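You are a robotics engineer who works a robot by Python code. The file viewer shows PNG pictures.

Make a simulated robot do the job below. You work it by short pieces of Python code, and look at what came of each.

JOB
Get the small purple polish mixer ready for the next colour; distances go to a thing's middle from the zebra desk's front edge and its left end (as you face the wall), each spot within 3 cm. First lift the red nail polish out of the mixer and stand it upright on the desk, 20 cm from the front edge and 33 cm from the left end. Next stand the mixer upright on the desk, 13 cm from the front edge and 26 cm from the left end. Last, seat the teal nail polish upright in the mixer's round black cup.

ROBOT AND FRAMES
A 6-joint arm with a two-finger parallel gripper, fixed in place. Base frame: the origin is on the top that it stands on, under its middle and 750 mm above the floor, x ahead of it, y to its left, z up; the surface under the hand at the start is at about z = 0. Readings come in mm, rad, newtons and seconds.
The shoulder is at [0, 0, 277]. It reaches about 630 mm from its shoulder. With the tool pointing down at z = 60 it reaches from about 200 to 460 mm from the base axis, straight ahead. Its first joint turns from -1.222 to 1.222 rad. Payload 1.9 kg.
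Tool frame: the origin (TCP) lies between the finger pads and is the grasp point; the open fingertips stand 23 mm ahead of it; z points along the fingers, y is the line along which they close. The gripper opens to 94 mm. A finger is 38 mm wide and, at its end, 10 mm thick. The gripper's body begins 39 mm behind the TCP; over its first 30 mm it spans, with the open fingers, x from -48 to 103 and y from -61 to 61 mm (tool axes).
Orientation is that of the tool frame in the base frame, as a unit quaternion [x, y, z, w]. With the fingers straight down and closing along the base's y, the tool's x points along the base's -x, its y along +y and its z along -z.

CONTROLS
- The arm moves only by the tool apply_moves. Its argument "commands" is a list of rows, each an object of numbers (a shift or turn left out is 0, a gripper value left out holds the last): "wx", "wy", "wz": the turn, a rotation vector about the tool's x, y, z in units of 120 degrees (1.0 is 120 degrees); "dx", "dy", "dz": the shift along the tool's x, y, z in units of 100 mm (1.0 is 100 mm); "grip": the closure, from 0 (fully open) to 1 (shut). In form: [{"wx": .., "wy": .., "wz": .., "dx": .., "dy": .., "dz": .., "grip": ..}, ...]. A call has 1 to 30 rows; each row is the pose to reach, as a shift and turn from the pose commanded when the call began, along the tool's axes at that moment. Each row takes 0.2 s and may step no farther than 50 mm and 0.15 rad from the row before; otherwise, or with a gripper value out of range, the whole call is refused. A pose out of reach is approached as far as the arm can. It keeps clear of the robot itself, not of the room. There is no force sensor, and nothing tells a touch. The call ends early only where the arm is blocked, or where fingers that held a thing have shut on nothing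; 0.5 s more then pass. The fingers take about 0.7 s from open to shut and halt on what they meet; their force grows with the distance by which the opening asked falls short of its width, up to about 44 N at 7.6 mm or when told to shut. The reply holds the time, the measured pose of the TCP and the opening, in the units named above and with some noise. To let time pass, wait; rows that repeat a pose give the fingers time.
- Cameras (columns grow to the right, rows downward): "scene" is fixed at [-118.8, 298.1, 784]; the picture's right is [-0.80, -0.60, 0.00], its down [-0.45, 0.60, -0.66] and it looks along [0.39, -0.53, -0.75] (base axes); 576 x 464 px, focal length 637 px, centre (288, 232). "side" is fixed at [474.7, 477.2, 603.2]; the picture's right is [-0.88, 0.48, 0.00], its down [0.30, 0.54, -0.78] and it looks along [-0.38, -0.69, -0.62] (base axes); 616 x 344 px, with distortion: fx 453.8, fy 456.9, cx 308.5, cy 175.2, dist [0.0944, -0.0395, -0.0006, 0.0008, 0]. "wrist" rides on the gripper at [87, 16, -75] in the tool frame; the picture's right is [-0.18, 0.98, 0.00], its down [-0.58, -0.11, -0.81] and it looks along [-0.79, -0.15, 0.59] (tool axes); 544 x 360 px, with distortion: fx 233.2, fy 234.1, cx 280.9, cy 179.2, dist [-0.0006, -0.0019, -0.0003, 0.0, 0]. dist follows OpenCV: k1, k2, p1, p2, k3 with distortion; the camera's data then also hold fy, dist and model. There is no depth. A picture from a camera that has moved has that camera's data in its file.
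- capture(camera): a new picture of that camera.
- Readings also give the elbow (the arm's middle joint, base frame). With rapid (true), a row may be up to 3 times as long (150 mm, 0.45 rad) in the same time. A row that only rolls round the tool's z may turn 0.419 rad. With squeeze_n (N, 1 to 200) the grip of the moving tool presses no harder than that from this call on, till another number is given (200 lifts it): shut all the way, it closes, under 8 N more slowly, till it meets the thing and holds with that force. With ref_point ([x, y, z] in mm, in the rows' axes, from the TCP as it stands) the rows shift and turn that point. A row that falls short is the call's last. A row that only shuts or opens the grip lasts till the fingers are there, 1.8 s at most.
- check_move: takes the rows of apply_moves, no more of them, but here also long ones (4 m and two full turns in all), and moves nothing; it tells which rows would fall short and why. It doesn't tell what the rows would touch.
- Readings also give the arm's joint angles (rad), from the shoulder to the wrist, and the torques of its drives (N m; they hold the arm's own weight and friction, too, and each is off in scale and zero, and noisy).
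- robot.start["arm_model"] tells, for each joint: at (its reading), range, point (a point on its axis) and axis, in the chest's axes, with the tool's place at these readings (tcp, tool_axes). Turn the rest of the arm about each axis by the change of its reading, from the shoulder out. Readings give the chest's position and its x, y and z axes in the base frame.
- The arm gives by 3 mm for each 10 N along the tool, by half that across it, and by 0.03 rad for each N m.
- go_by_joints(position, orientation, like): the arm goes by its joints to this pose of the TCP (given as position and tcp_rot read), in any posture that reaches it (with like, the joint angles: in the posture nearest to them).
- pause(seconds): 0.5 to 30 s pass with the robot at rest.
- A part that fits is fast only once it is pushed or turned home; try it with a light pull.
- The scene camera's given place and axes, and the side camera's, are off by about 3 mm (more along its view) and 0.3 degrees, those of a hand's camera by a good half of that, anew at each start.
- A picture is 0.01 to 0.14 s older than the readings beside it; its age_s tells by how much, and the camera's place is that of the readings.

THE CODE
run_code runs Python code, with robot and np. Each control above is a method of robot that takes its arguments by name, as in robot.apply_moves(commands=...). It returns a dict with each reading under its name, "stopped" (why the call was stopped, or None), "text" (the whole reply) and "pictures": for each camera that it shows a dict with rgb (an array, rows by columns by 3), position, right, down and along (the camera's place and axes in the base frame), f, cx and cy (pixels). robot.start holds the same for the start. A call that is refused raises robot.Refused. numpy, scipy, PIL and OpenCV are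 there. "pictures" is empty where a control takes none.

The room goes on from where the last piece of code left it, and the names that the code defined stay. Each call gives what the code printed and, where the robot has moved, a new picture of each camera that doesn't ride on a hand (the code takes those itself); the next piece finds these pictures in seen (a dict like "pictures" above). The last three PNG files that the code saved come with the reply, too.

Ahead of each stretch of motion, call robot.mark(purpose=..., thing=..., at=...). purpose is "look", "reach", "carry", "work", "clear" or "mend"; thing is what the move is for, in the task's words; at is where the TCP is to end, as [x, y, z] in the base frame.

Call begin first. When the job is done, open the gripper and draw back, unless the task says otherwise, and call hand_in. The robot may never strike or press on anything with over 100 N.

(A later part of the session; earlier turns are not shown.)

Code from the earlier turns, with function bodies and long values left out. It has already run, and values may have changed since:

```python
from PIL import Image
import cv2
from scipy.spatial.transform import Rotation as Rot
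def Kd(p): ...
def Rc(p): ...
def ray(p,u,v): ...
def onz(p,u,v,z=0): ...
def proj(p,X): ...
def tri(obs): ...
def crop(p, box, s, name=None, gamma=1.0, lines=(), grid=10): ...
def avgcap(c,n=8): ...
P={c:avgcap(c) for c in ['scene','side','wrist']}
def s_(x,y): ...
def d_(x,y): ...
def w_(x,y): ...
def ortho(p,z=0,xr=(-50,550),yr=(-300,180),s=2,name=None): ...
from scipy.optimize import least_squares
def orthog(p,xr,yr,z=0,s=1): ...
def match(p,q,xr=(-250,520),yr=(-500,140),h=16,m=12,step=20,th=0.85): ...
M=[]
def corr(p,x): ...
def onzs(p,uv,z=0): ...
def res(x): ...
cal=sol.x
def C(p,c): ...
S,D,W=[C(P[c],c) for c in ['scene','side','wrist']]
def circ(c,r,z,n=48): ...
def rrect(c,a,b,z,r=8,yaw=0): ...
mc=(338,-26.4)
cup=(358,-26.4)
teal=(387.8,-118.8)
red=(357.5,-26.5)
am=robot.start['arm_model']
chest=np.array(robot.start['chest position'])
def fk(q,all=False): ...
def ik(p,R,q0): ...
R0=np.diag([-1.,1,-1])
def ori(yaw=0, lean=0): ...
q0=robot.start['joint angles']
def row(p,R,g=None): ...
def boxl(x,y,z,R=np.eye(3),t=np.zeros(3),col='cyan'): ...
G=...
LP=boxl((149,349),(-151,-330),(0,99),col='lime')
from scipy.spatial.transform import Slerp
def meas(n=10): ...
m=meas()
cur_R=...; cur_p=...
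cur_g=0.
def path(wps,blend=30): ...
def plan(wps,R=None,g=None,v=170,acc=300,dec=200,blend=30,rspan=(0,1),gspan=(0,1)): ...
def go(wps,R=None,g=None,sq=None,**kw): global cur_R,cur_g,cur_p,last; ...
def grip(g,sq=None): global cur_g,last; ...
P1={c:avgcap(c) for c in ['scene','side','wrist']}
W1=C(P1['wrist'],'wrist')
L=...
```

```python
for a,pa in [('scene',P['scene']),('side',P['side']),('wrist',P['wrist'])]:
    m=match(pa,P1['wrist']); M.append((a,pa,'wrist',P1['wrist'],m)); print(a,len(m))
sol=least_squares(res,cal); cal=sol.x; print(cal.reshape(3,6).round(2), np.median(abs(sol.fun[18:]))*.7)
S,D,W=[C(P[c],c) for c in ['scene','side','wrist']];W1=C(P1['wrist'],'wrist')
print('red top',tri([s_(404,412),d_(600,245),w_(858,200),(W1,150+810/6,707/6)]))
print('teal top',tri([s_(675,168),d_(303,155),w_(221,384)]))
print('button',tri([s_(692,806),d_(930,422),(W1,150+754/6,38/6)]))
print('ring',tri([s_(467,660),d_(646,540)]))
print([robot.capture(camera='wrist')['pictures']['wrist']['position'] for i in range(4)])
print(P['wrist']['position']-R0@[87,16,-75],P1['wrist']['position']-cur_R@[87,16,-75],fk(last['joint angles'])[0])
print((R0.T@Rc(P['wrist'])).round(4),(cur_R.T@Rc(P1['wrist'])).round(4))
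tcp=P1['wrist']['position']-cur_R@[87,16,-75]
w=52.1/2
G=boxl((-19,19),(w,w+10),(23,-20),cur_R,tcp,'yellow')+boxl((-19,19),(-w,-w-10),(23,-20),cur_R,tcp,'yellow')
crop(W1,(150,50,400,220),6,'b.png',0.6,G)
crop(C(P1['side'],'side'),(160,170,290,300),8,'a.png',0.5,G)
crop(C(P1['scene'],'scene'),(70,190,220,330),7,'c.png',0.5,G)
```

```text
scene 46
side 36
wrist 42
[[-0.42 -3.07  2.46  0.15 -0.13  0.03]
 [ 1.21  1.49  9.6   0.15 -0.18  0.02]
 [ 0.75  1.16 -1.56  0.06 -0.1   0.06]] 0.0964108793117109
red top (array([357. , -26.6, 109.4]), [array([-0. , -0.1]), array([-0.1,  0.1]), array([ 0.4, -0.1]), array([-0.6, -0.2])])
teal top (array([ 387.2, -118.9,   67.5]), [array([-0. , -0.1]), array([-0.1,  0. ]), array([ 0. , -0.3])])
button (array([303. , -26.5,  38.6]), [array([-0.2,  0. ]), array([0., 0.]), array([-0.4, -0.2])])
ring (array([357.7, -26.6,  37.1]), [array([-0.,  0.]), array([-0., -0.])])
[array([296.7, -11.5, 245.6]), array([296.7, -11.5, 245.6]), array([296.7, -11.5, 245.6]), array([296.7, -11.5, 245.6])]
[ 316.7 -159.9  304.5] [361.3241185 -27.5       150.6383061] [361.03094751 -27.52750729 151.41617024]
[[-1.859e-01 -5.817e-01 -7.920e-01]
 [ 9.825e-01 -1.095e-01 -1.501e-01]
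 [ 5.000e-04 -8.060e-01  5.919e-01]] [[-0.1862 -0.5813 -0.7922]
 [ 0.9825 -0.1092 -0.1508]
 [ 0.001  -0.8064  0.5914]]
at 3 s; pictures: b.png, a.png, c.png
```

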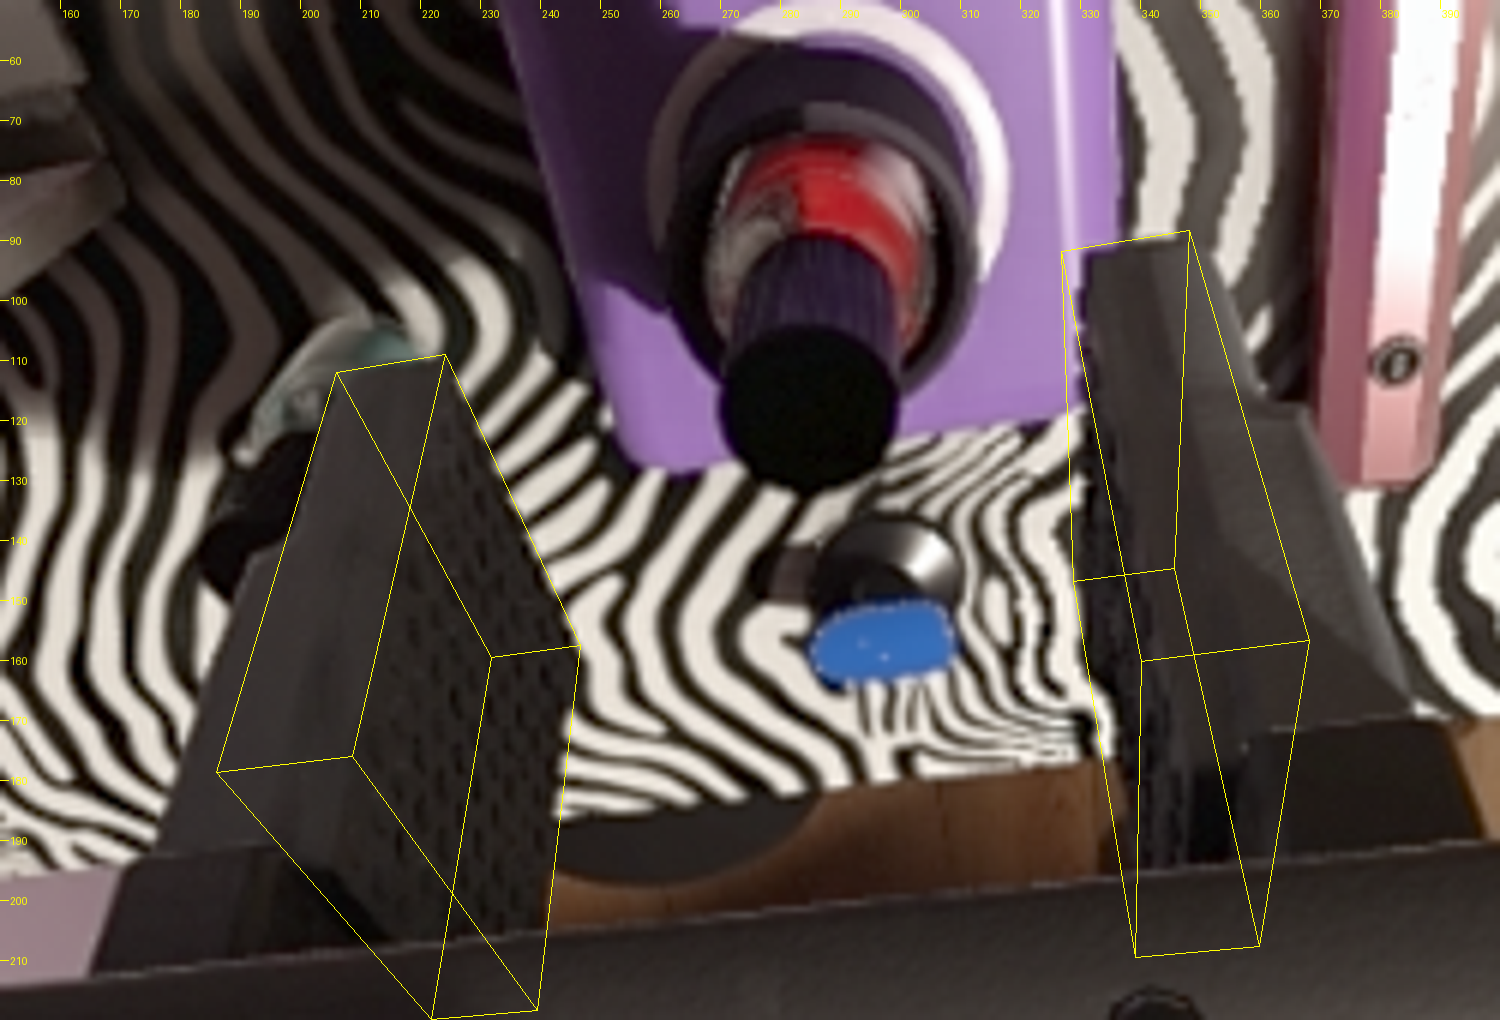

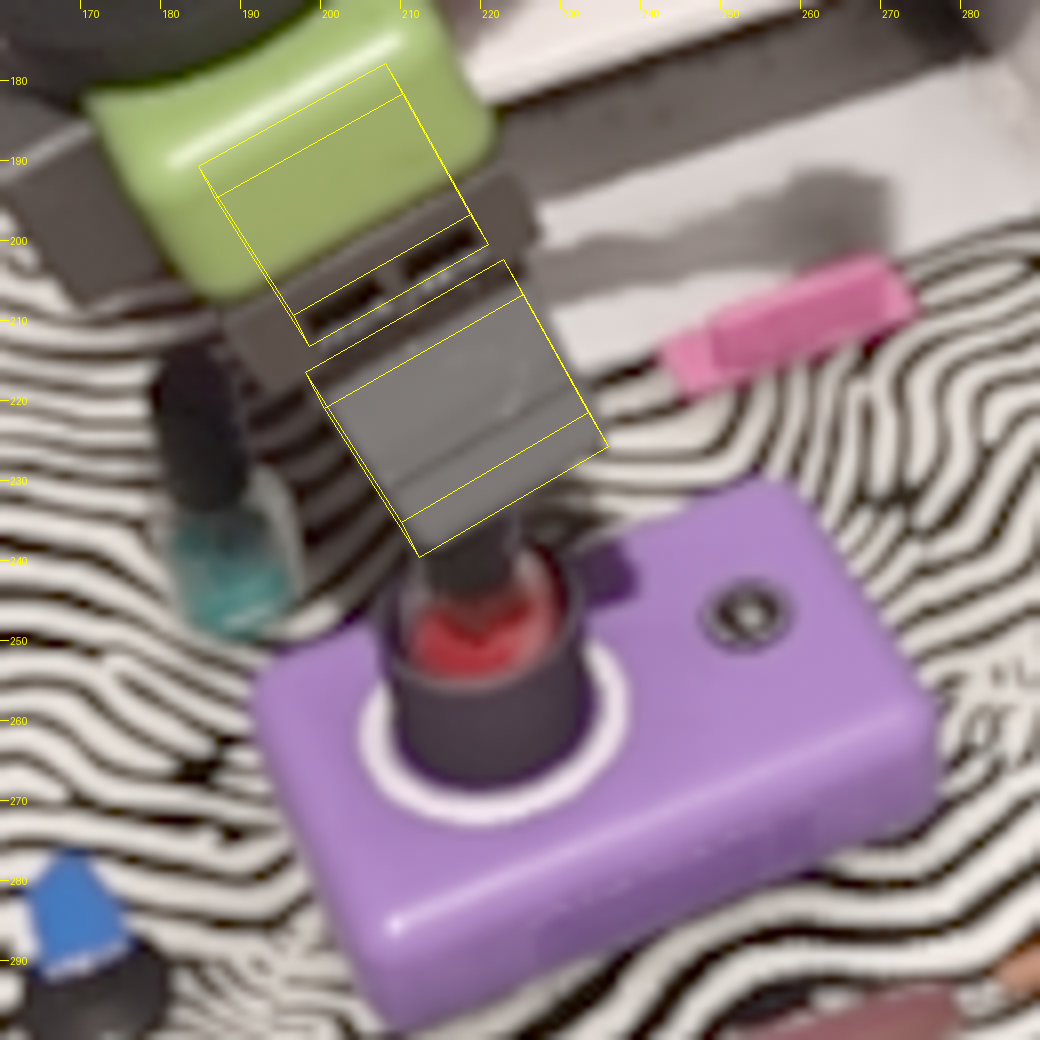

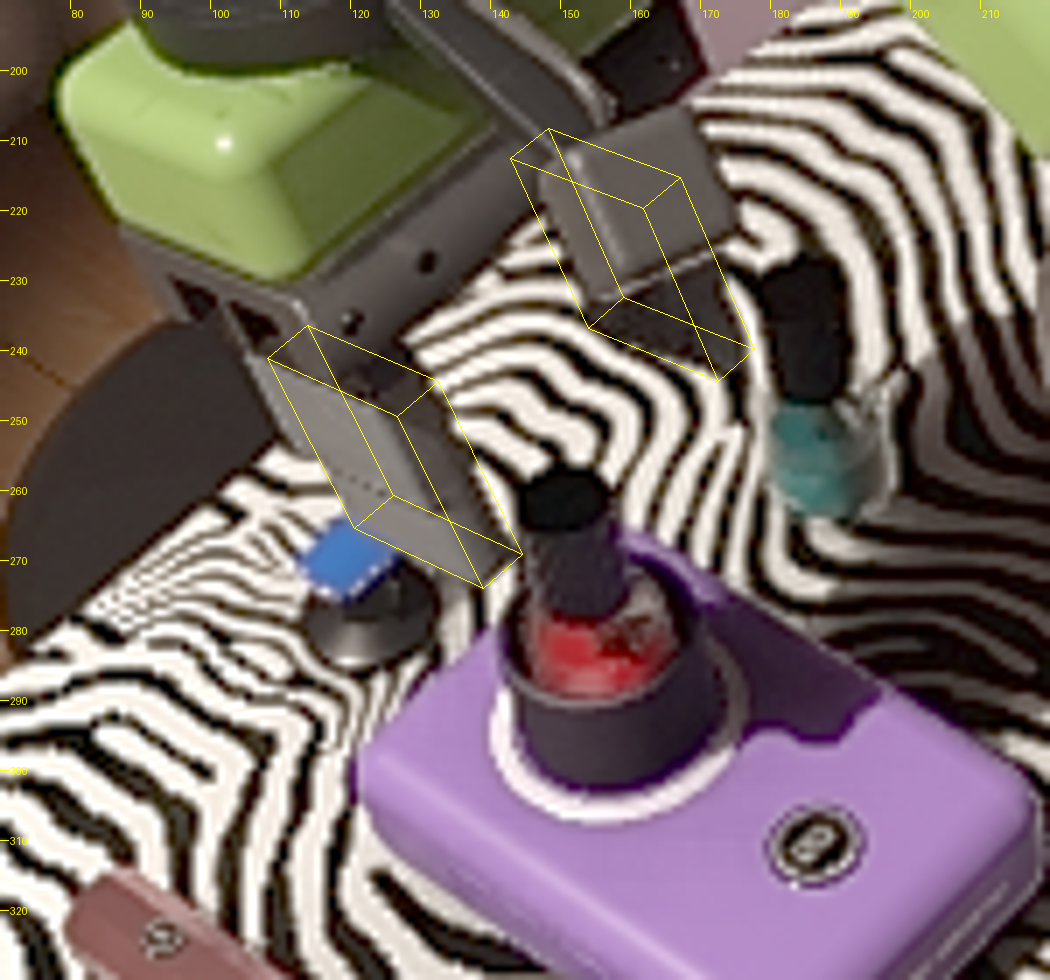

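```python
CAM=np.array([87,15.6,-74.6])
def tcp_of(p): 
    R=Rc(p)@(R0.T@Rc(P['wrist'])).T
    return p['position']-R@CAM,R
cur_p=tcp_of(P1['wrist'])[0]; print(cur_p)
robot.mark(purpose='reach',thing='red nail polish',at=[359.7,-26.6,106.5])
go([[359.7,-26.6,106.5]],v=80,dec=150)
grip(1,20)
P2={c:avgcap(c,4) for c in ['scene','side','wrist']}
print(tcp_of(P2['wrist'])[0])
red=(357,-26.6);cup=(357.6,-26.6)
L=[(circ(cup,26,37),'cyan'),(circ(cup,19.7,68),'cyan'),(circ(red,9,109.4),'yellow'),(circ(red,9.5,82),'yellow')]
crop(C(P2['wrist'],'wrist'),(170,50,400,220),6,'b.png',0.6,L)
```

```text
[361.47941299 -27.18136324 151.06096994]
5 rows; stopped: None cmd [359.7 -26.6 106.5] pos [360.8, -28.1, 108.5] [0.001, 0.991, -0.001, -0.13] w 52.1 q [0.068, 1.051, 0.0, 1.23, -0.391, 1.321, -0.428] tq [0.08, -8.11, 0.24, -2.49, 0.21, 0.25, 0.16]
grip; stopped: None [360.9, -27.4, 107.4] w 18.5 tq [-0.05, -8.66, 0.27, -2.75, 0.13, 0.34, 0.13]
[360.99817579 -27.37719321 106.91504401]
at 6 s; pictures: scene, side, b.png
```

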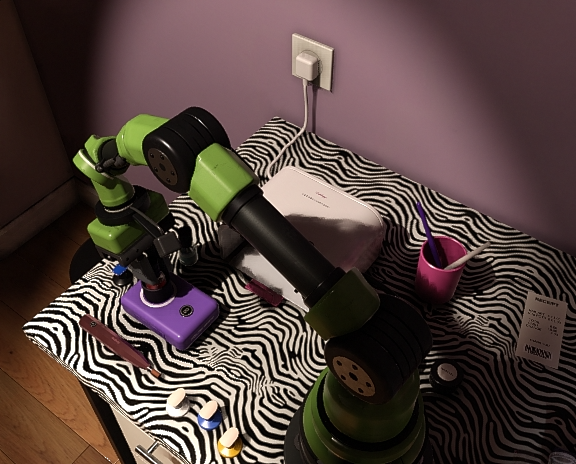

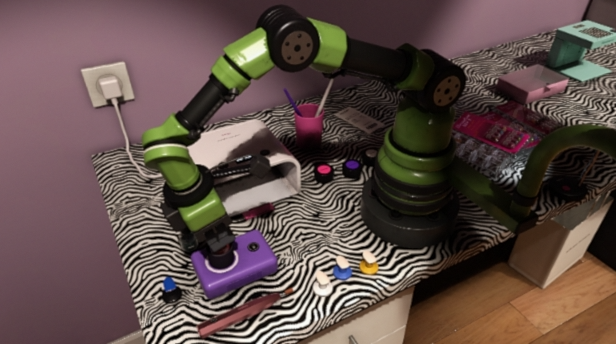

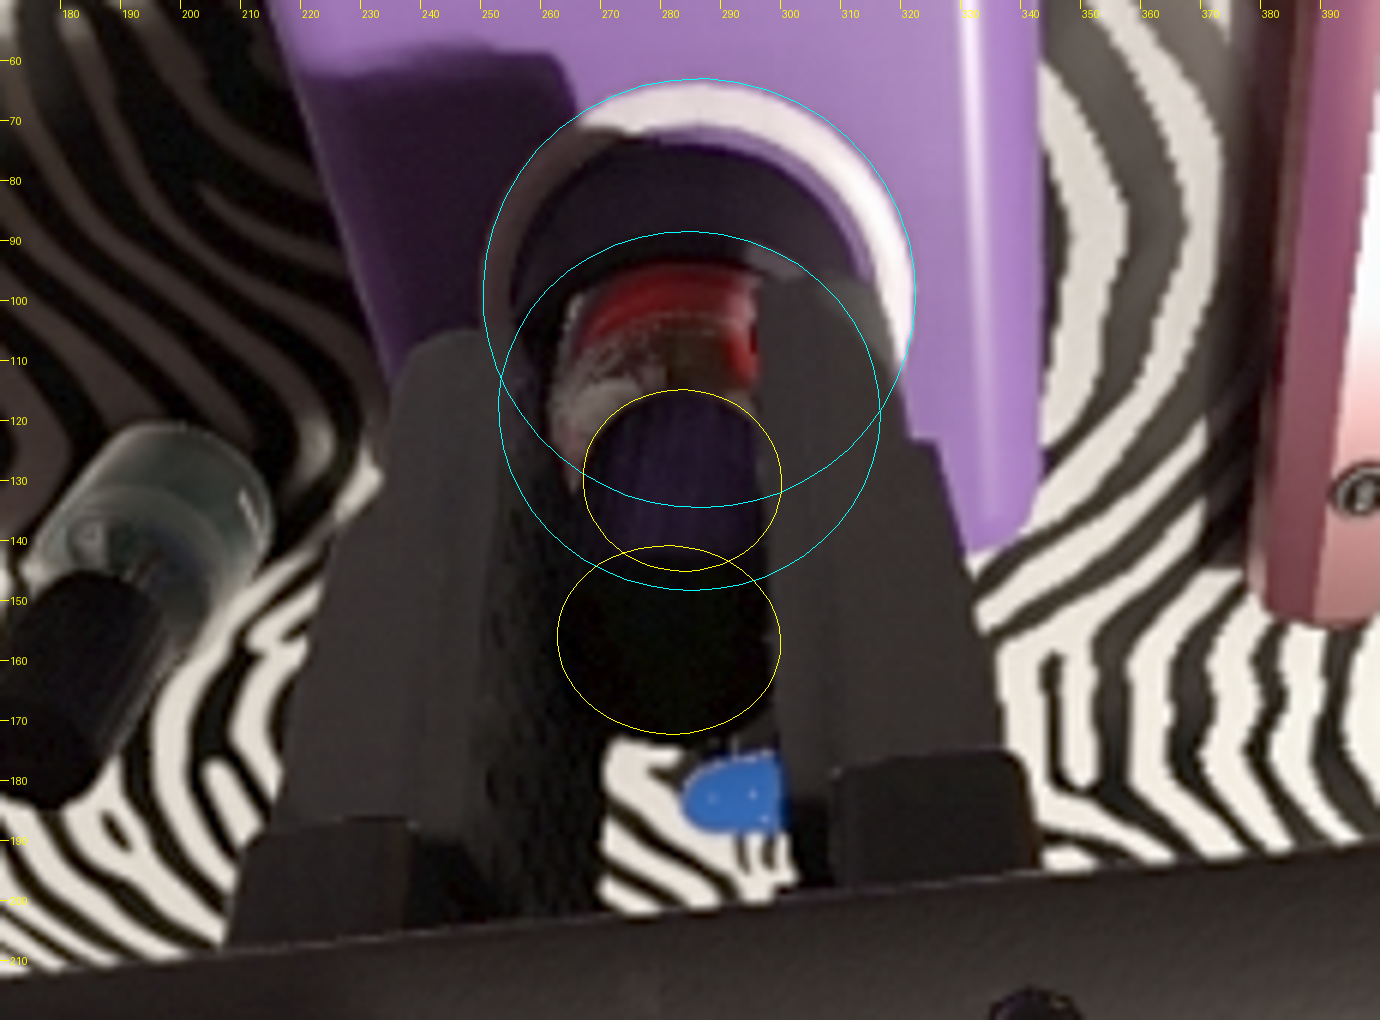

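```python
robot.mark(purpose='carry',thing='red nail polish',at=[172,-80,65])
go([[360.2,-26.4,156]],v=90,acc=150,dec=300)
P3={c:avgcap(c,6) for c in ['scene','side','wrist']}
t3=tcp_of(P3['wrist'])[0]; t2=tcp_of(P2['wrist'])[0]; d=t3-t2; print(t3,d)
rr=np.array(red)+d[:2]
L=[(circ(cup,26,37),'cyan'),(circ(cup,19.7,68),'cyan'),(circ(rr,9.5,82+d[2]),'yellow'),(circ(rr,14.5,42+d[2]),'lime')]
crop(C(P3['wrist'],'wrist'),(200,20,370,190),6,'b.png',0.6,L)
def two(p,box,s,name,g,L):
    a=crop(p,box,s,None,g);b=crop(p,box,s,None,g,L);im=Image.new('RGB',(a.width*2,a.height));im.paste(a,(0,0));im.paste(b,(a.width,0));im.save(name)
two(C(P3['side'],'side'),(190,205,250,280),12,'a.png',0.5,L)
two(C(P3['scene'],'scene'),(120,235,180,310),12,'c.png',0.5,L)
```

```text
5 rows; stopped: stopped in row 5: the held thing left the tool; the commanded pose is now the measured one cmd [360.2 -26.4 156. ] pos [362.3, -26.4, 159.4] [0.001, 0.992, 0.0, -0.129] w 9.7 q [0.068, 0.937, 0.0, 1.206, -0.452, 1.492, -0.492] tq [-0.03, -8.43, 0.27, -2.68, 0.19, 0.24, 0.15]
[361.11143894 -27.35515838 158.52071807] [1.13263150e-01 2.20348300e-02 5.16056741e+01]
at 8 s; pictures: scene, side, b.png, a.png, c.png
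```

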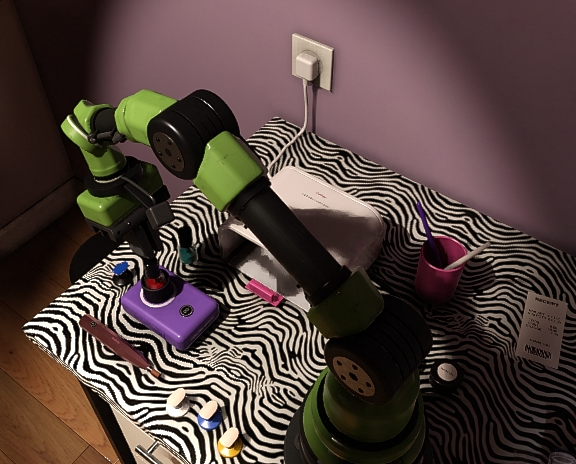

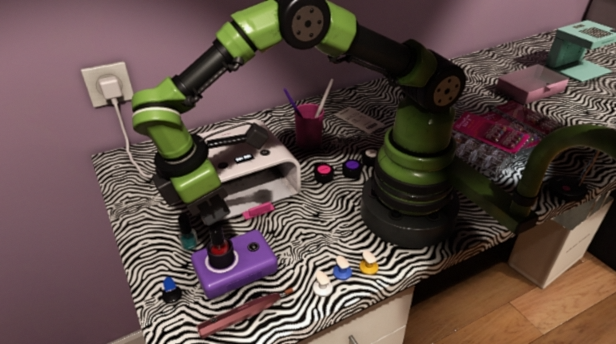

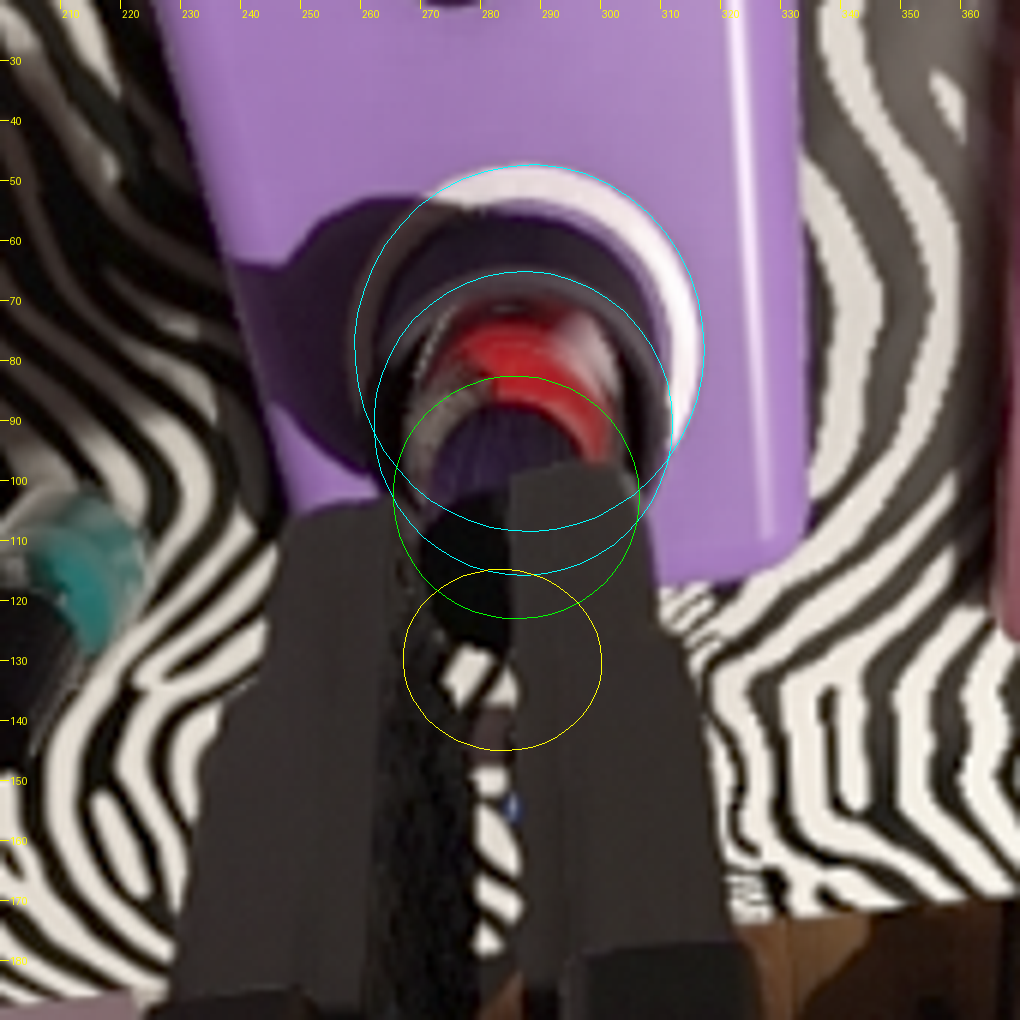

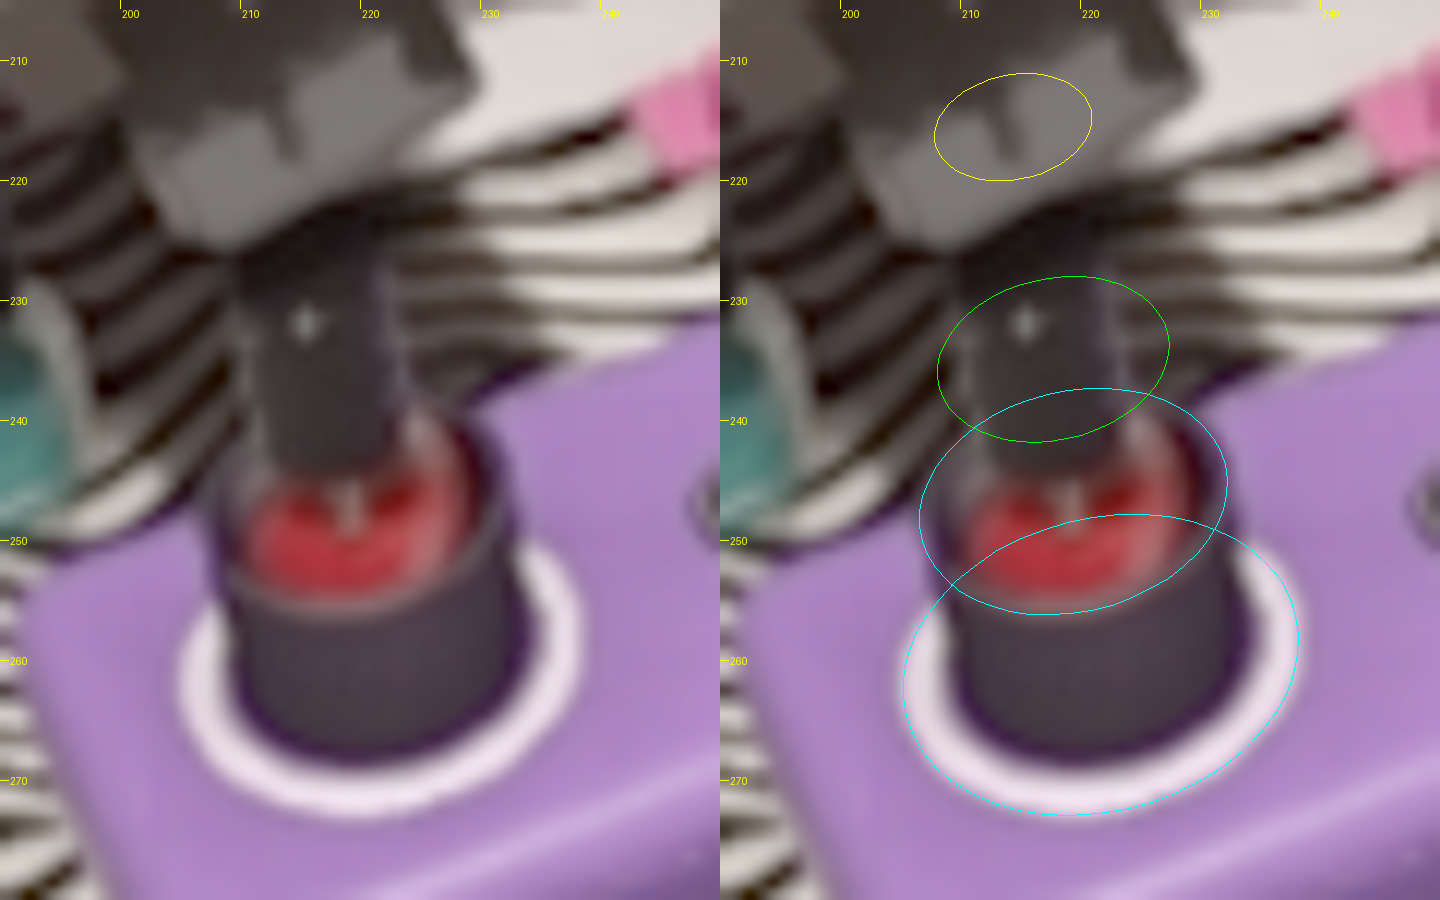

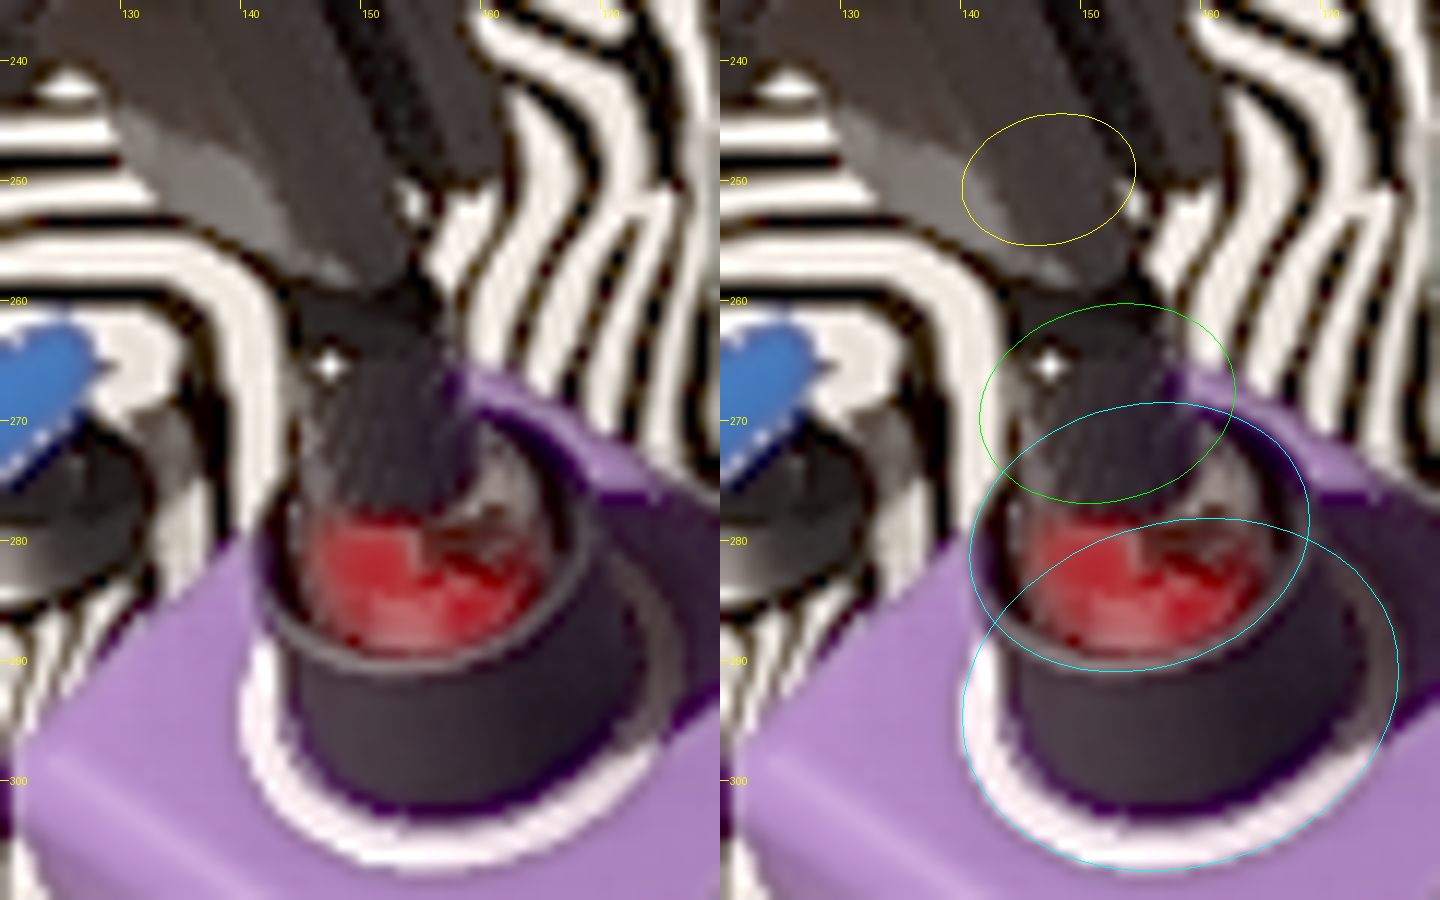

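```python
print(last['text'])
def ecc(a,b,box,mode=cv2.MOTION_TRANSLATION):
    x0,y0,x1,y1=box
    A=a['rgb'].mean(2).astype(np.float32)[y0:y1,x0:x1];B=b['rgb'].mean(2).astype(np.float32)[y0:y1,x0:x1]
    cc,w=cv2.findTransformECC(A,B,np.eye(2,3,dtype=np.float32),mode,(3,100,1e-6),None,1); return round(cc,3),w[:,2].round(2)
print('button scene',ecc(P['scene'],P3['scene'],(177,302,197,320)),'side',ecc(P['side'],P3['side'],(245,240,262,254)))
print('before lift: button scene',ecc(P['scene'],P2['scene'],(177,302,197,320)),'side',ecc(P['side'],P2['side'],(245,240,262,254)))
print('ref',ecc(P['scene'],P3['scene'],(160,385,250,460)),ecc(P['side'],P3['side'],(300,245,390,300)))
def many(ps,box,s,name,g=0.5,L=()):
    ims=[crop(p,box,s,None,g,L) for p in ps];im=Image.new('RGB',(ims[0].width*len(ims),ims[0].height))
    for i,a in enumerate(ims): im.paste(a,(a.width*i,0))
    im.save(name)
many([P1['side'],P2['side'],P3['side']],(185,205,255,285),8,'a.png')
many([P1['scene'],P2['scene'],P3['scene']],(120,235,190,315),8,'b.png')
Pn=avgcap('wrist',10)
many([P1['wrist'],P2['wrist'],Pn],(235,45,335,200),6,'c.png',0.4)
```

```text
time: 8.0
position: [362.3, -26.4, 159.4]
tcp_rot: [0.001, 0.992, 0.0, -0.129]
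gripper_width: 9.7
joint angles: [0.068, 0.937, 0.0, 1.206, -0.452, 1.492, -0.492]
joint torques: [-0.03, -8.43, 0.27, -2.68, 0.19, 0.24, 0.15]
elbow: [221.2, -14.5, 410.5]
joints allow a turn about the tool's z of: [3.491, -2.443]
chest position: [-0.2, 1.0, 276.9]
chest axes: [[1.0, 0.0, 0.0], [0.0, 1.0, 0.0], [0.0, 0.0, 1.0]]
stopped in row 5: the held thing left the tool; the commanded pose is now the measured one
button scene (1.0, array([0., 0.], dtype=float32)) side (1.0, array([ 0., -0.], dtype=float32))
before lift: button scene (1.0, array([ 0., -0.], dtype=float32)) side (1.0, array([-0.01, -0.01], dtype=float32))
ref (1.0, array([ 0., -0.], dtype=float32)) (1.0, array([-0., -0.], dtype=float32))
at 8 s; pictures: a.png, b.png, c.png
```

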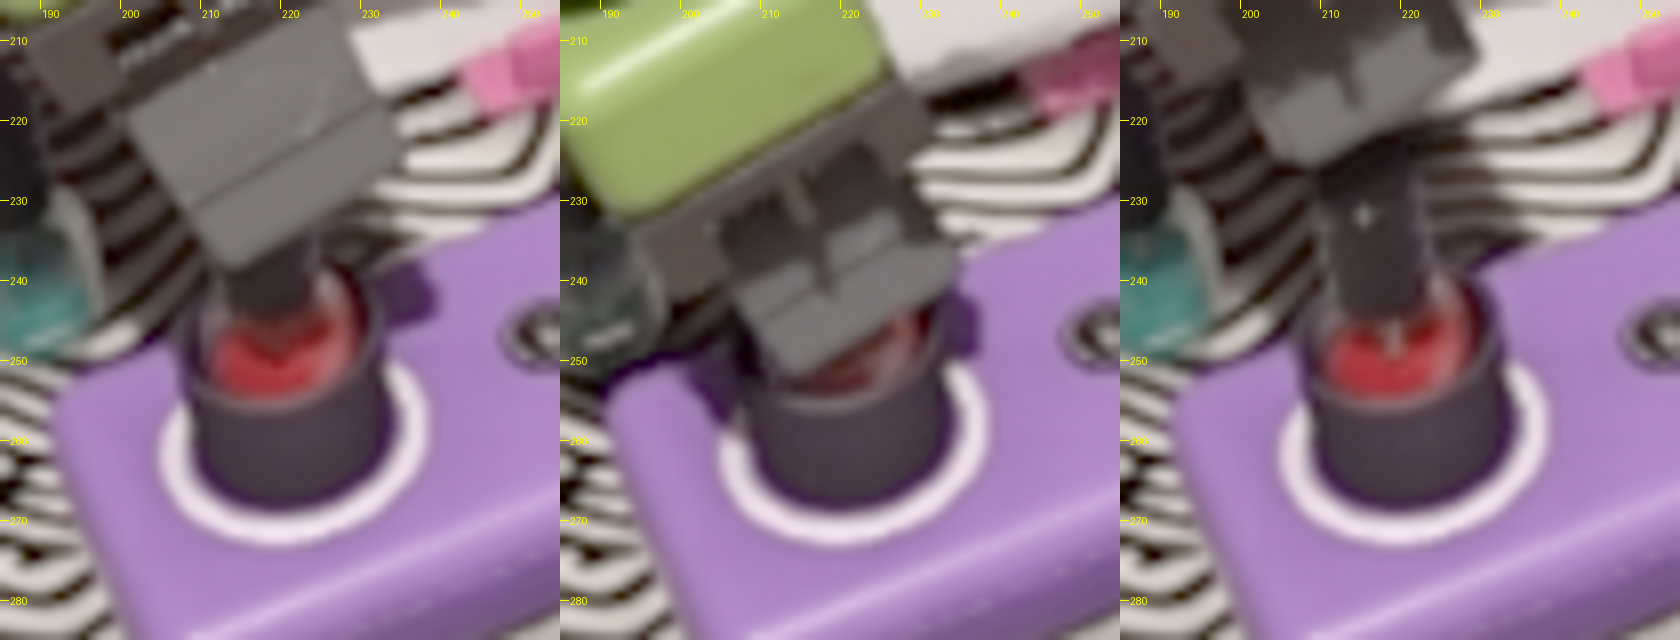

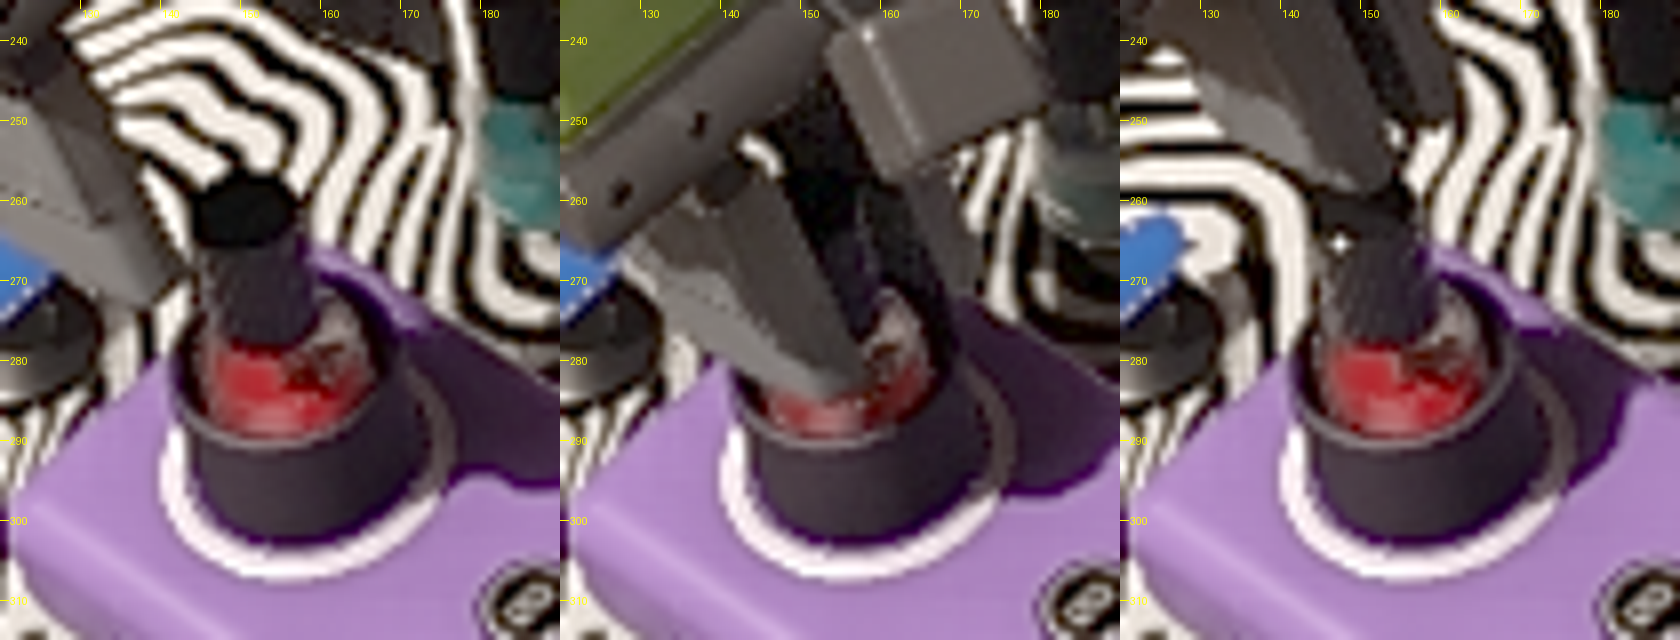

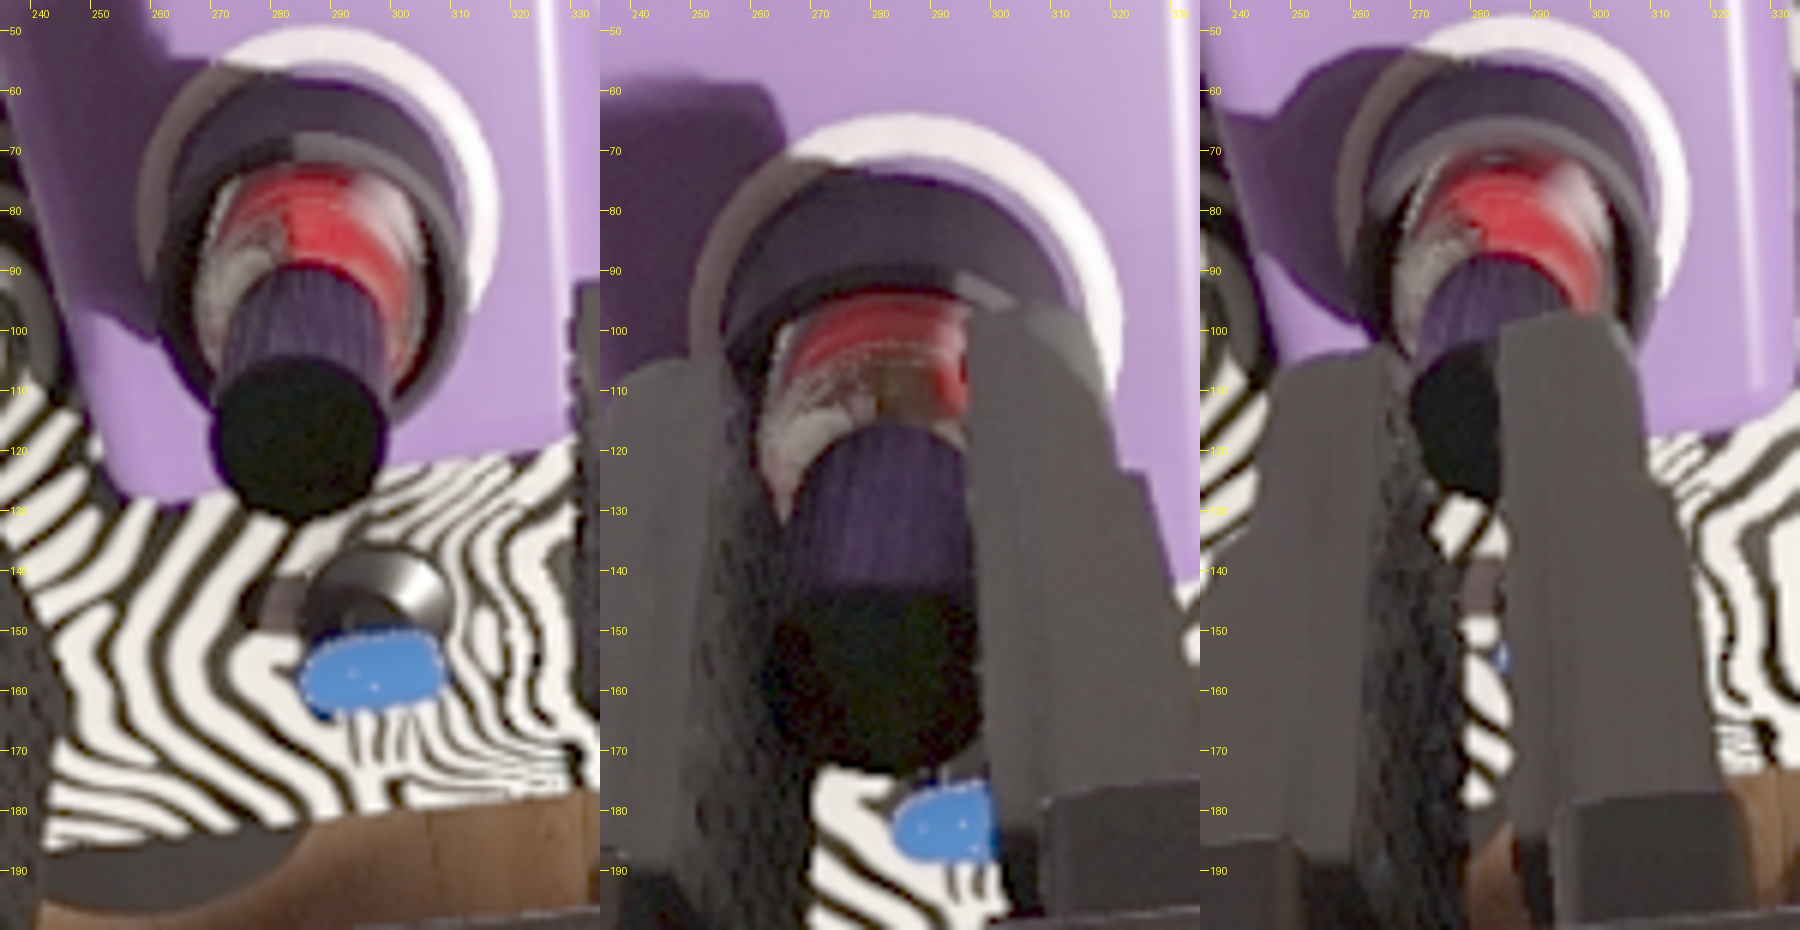

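```python
cur_p,cur_R=tcp_of(Pn); U,_,Vt=np.linalg.svd(cur_R);cur_R=U@Vt; print(cur_p)
robot.mark(purpose='mend',thing='red nail polish',at=[359.8,-26.8,105.5])
grip(0.55)
go([[359.8,-26.8,105.5]],ori(0,15),v=80,dec=150)
grip(1,40)
P2={c:avgcap(c,4) for c in ['scene','side','wrist']}
t2=tcp_of(P2['wrist'])[0];print(t2)
robot.mark(purpose='carry',thing='red nail polish',at=[172,-80,64])
go([[359.8,-26.8,120]],v=40,acc=80,dec=200)
P3={c:avgcap(c,4) for c in ['scene','side','wrist']}
t3=tcp_of(P3['wrist'])[0];print(t3)
print('button scene',ecc(P['scene'],P3['scene'],(177,302,197,320)),'side',ecc(P['side'],P3['side'],(245,240,262,254)))
many([P2['side'],P3['side']],(185,205,255,285),8,'a.png')
many([P2['wrist'],P3['wrist']],(235,45,335,200),6,'c.png',0.4)
```

```text
[361.11143894 -27.35515838 158.52071807]
grip; stopped: None [362.3, -26.4, 159.4] w 42.8 tq [0.0, -8.5, 0.23, -2.96, 0.12, 0.35, 0.15]
6 rows; stopped: None cmd [359.8 -26.8 105.5] pos [361.0, -28.2, 105.6] [0.001, 0.992, 0.0, -0.129] w 42.8 q [0.068, 1.054, 0.0, 1.234, -0.386, 1.311, -0.422] tq [0.32, -8.21, 0.25, -2.91, 0.02, 0.49, 0.08]
grip; stopped: None [361.1, -28.4, 105.6] w 17.9 tq [-0.06, -8.61, 0.16, -2.71, 0.17, 0.4, 0.13]
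[361.31605308 -27.08661079 105.68413736]
4 rows; stopped: None cmd [359.8 -26.8 120. ] pos [359.9, -26.0, 120.6] [0.001, 0.992, 0.0, -0.129] w 17.9 q [0.065, 1.016, 0.0, 1.243, -0.4, 1.349, -0.435] tq [0.14, -9.01, 0.26, -3.22, 0.01, 0.49, 0.07]
[360.21090878 -24.56565268 119.98898538]
button scene (1.0, array([0., 0.], dtype=float32)) side (1.0, array([-0., -0.], dtype=float32))
at 12 s; pictures: scene, side, a.png, c.png
```

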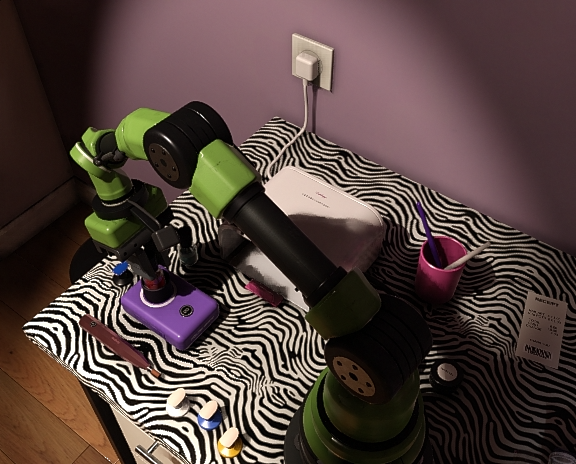

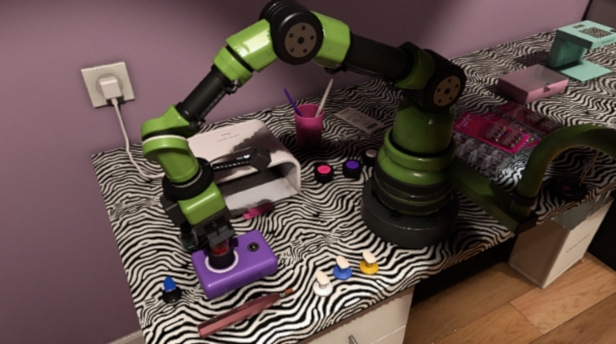

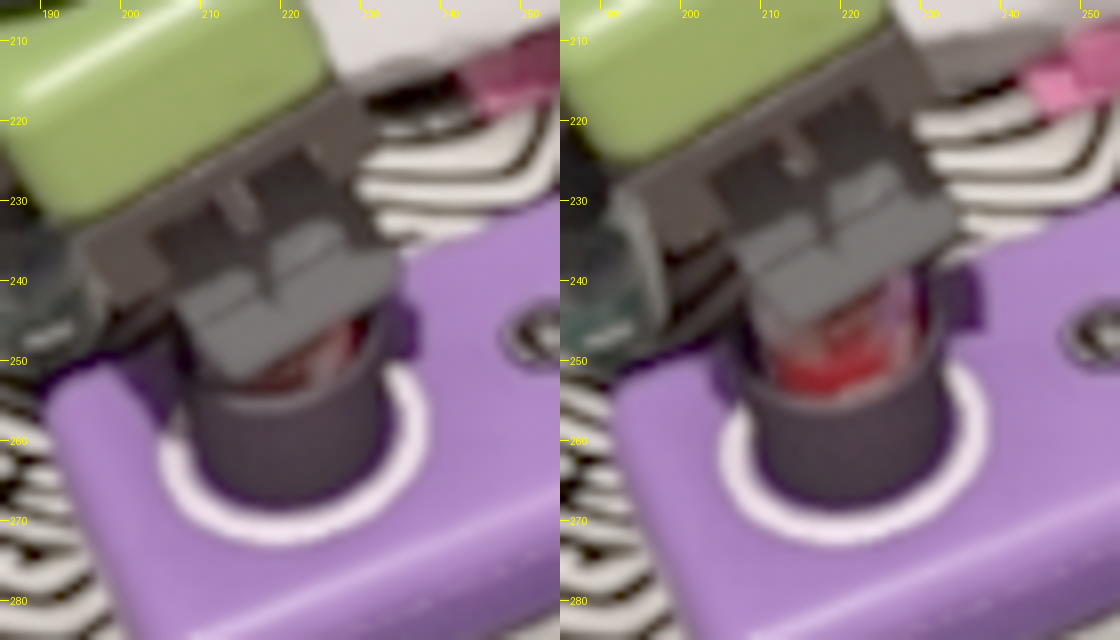

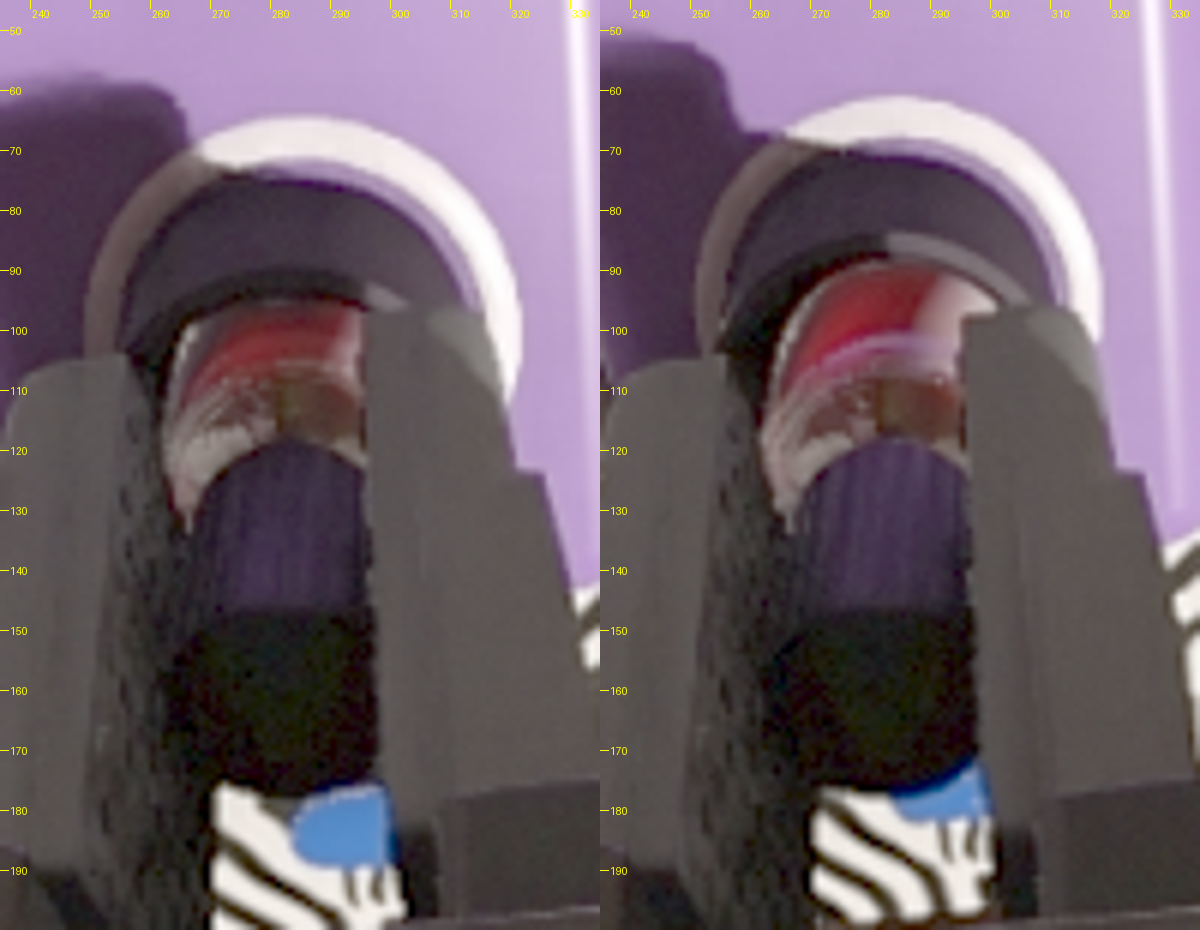

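```python
robot.mark(purpose='carry',thing='red nail polish',at=[171.3,-80,64])
go([[359.8,-27.3,165],[171,-80.5,135],[171,-80.5,77]],v=150,acc=200,dec=150,blend=[22,35])
P4={c:avgcap(c,8) for c in ['scene','side','wrist']}
t4=tcp_of(P4['wrist'])[0];d=t4-t2;print(t4,d)
rr=np.array([358.2,-27.1])+d[:2];print(rr)
L=[(circ(rr,9,109.4+d[2]),'yellow'),(circ(rr,9.5,82+d[2]),'yellow'),(circ(rr,14.5,42+d[2]),'lime')]
for c,n,h,s in [('wrist','b.png',70,6),('side','a.png',28,14),('scene','c.png',28,14)]:
    p=C(P4[c],c);u,v=proj(p,[rr[0],rr[1],35])[0].astype(int)
    two(p,(u-h,v-h,u+h,v+h),s,n,0.55,L)
```

```text
14 rows; stopped: None cmd [171.  -80.5  77. ] pos [171.0, -79.8, 78.9] [0.001, 0.992, 0.0, -0.129] w 17.9 q [0.358, 0.789, 0.0, 2.328, -0.41, 0.326, -0.112] tq [-0.26, -5.02, 0.28, -0.58, 0.03, 0.29, 0.16]
[172.22639884 -80.52123078  77.25685698] [-189.08965424  -53.43461999  -28.42728038]
[169.11034576 -80.53461999]
at 15 s; pictures: scene, side, b.png, a.png, c.png
```

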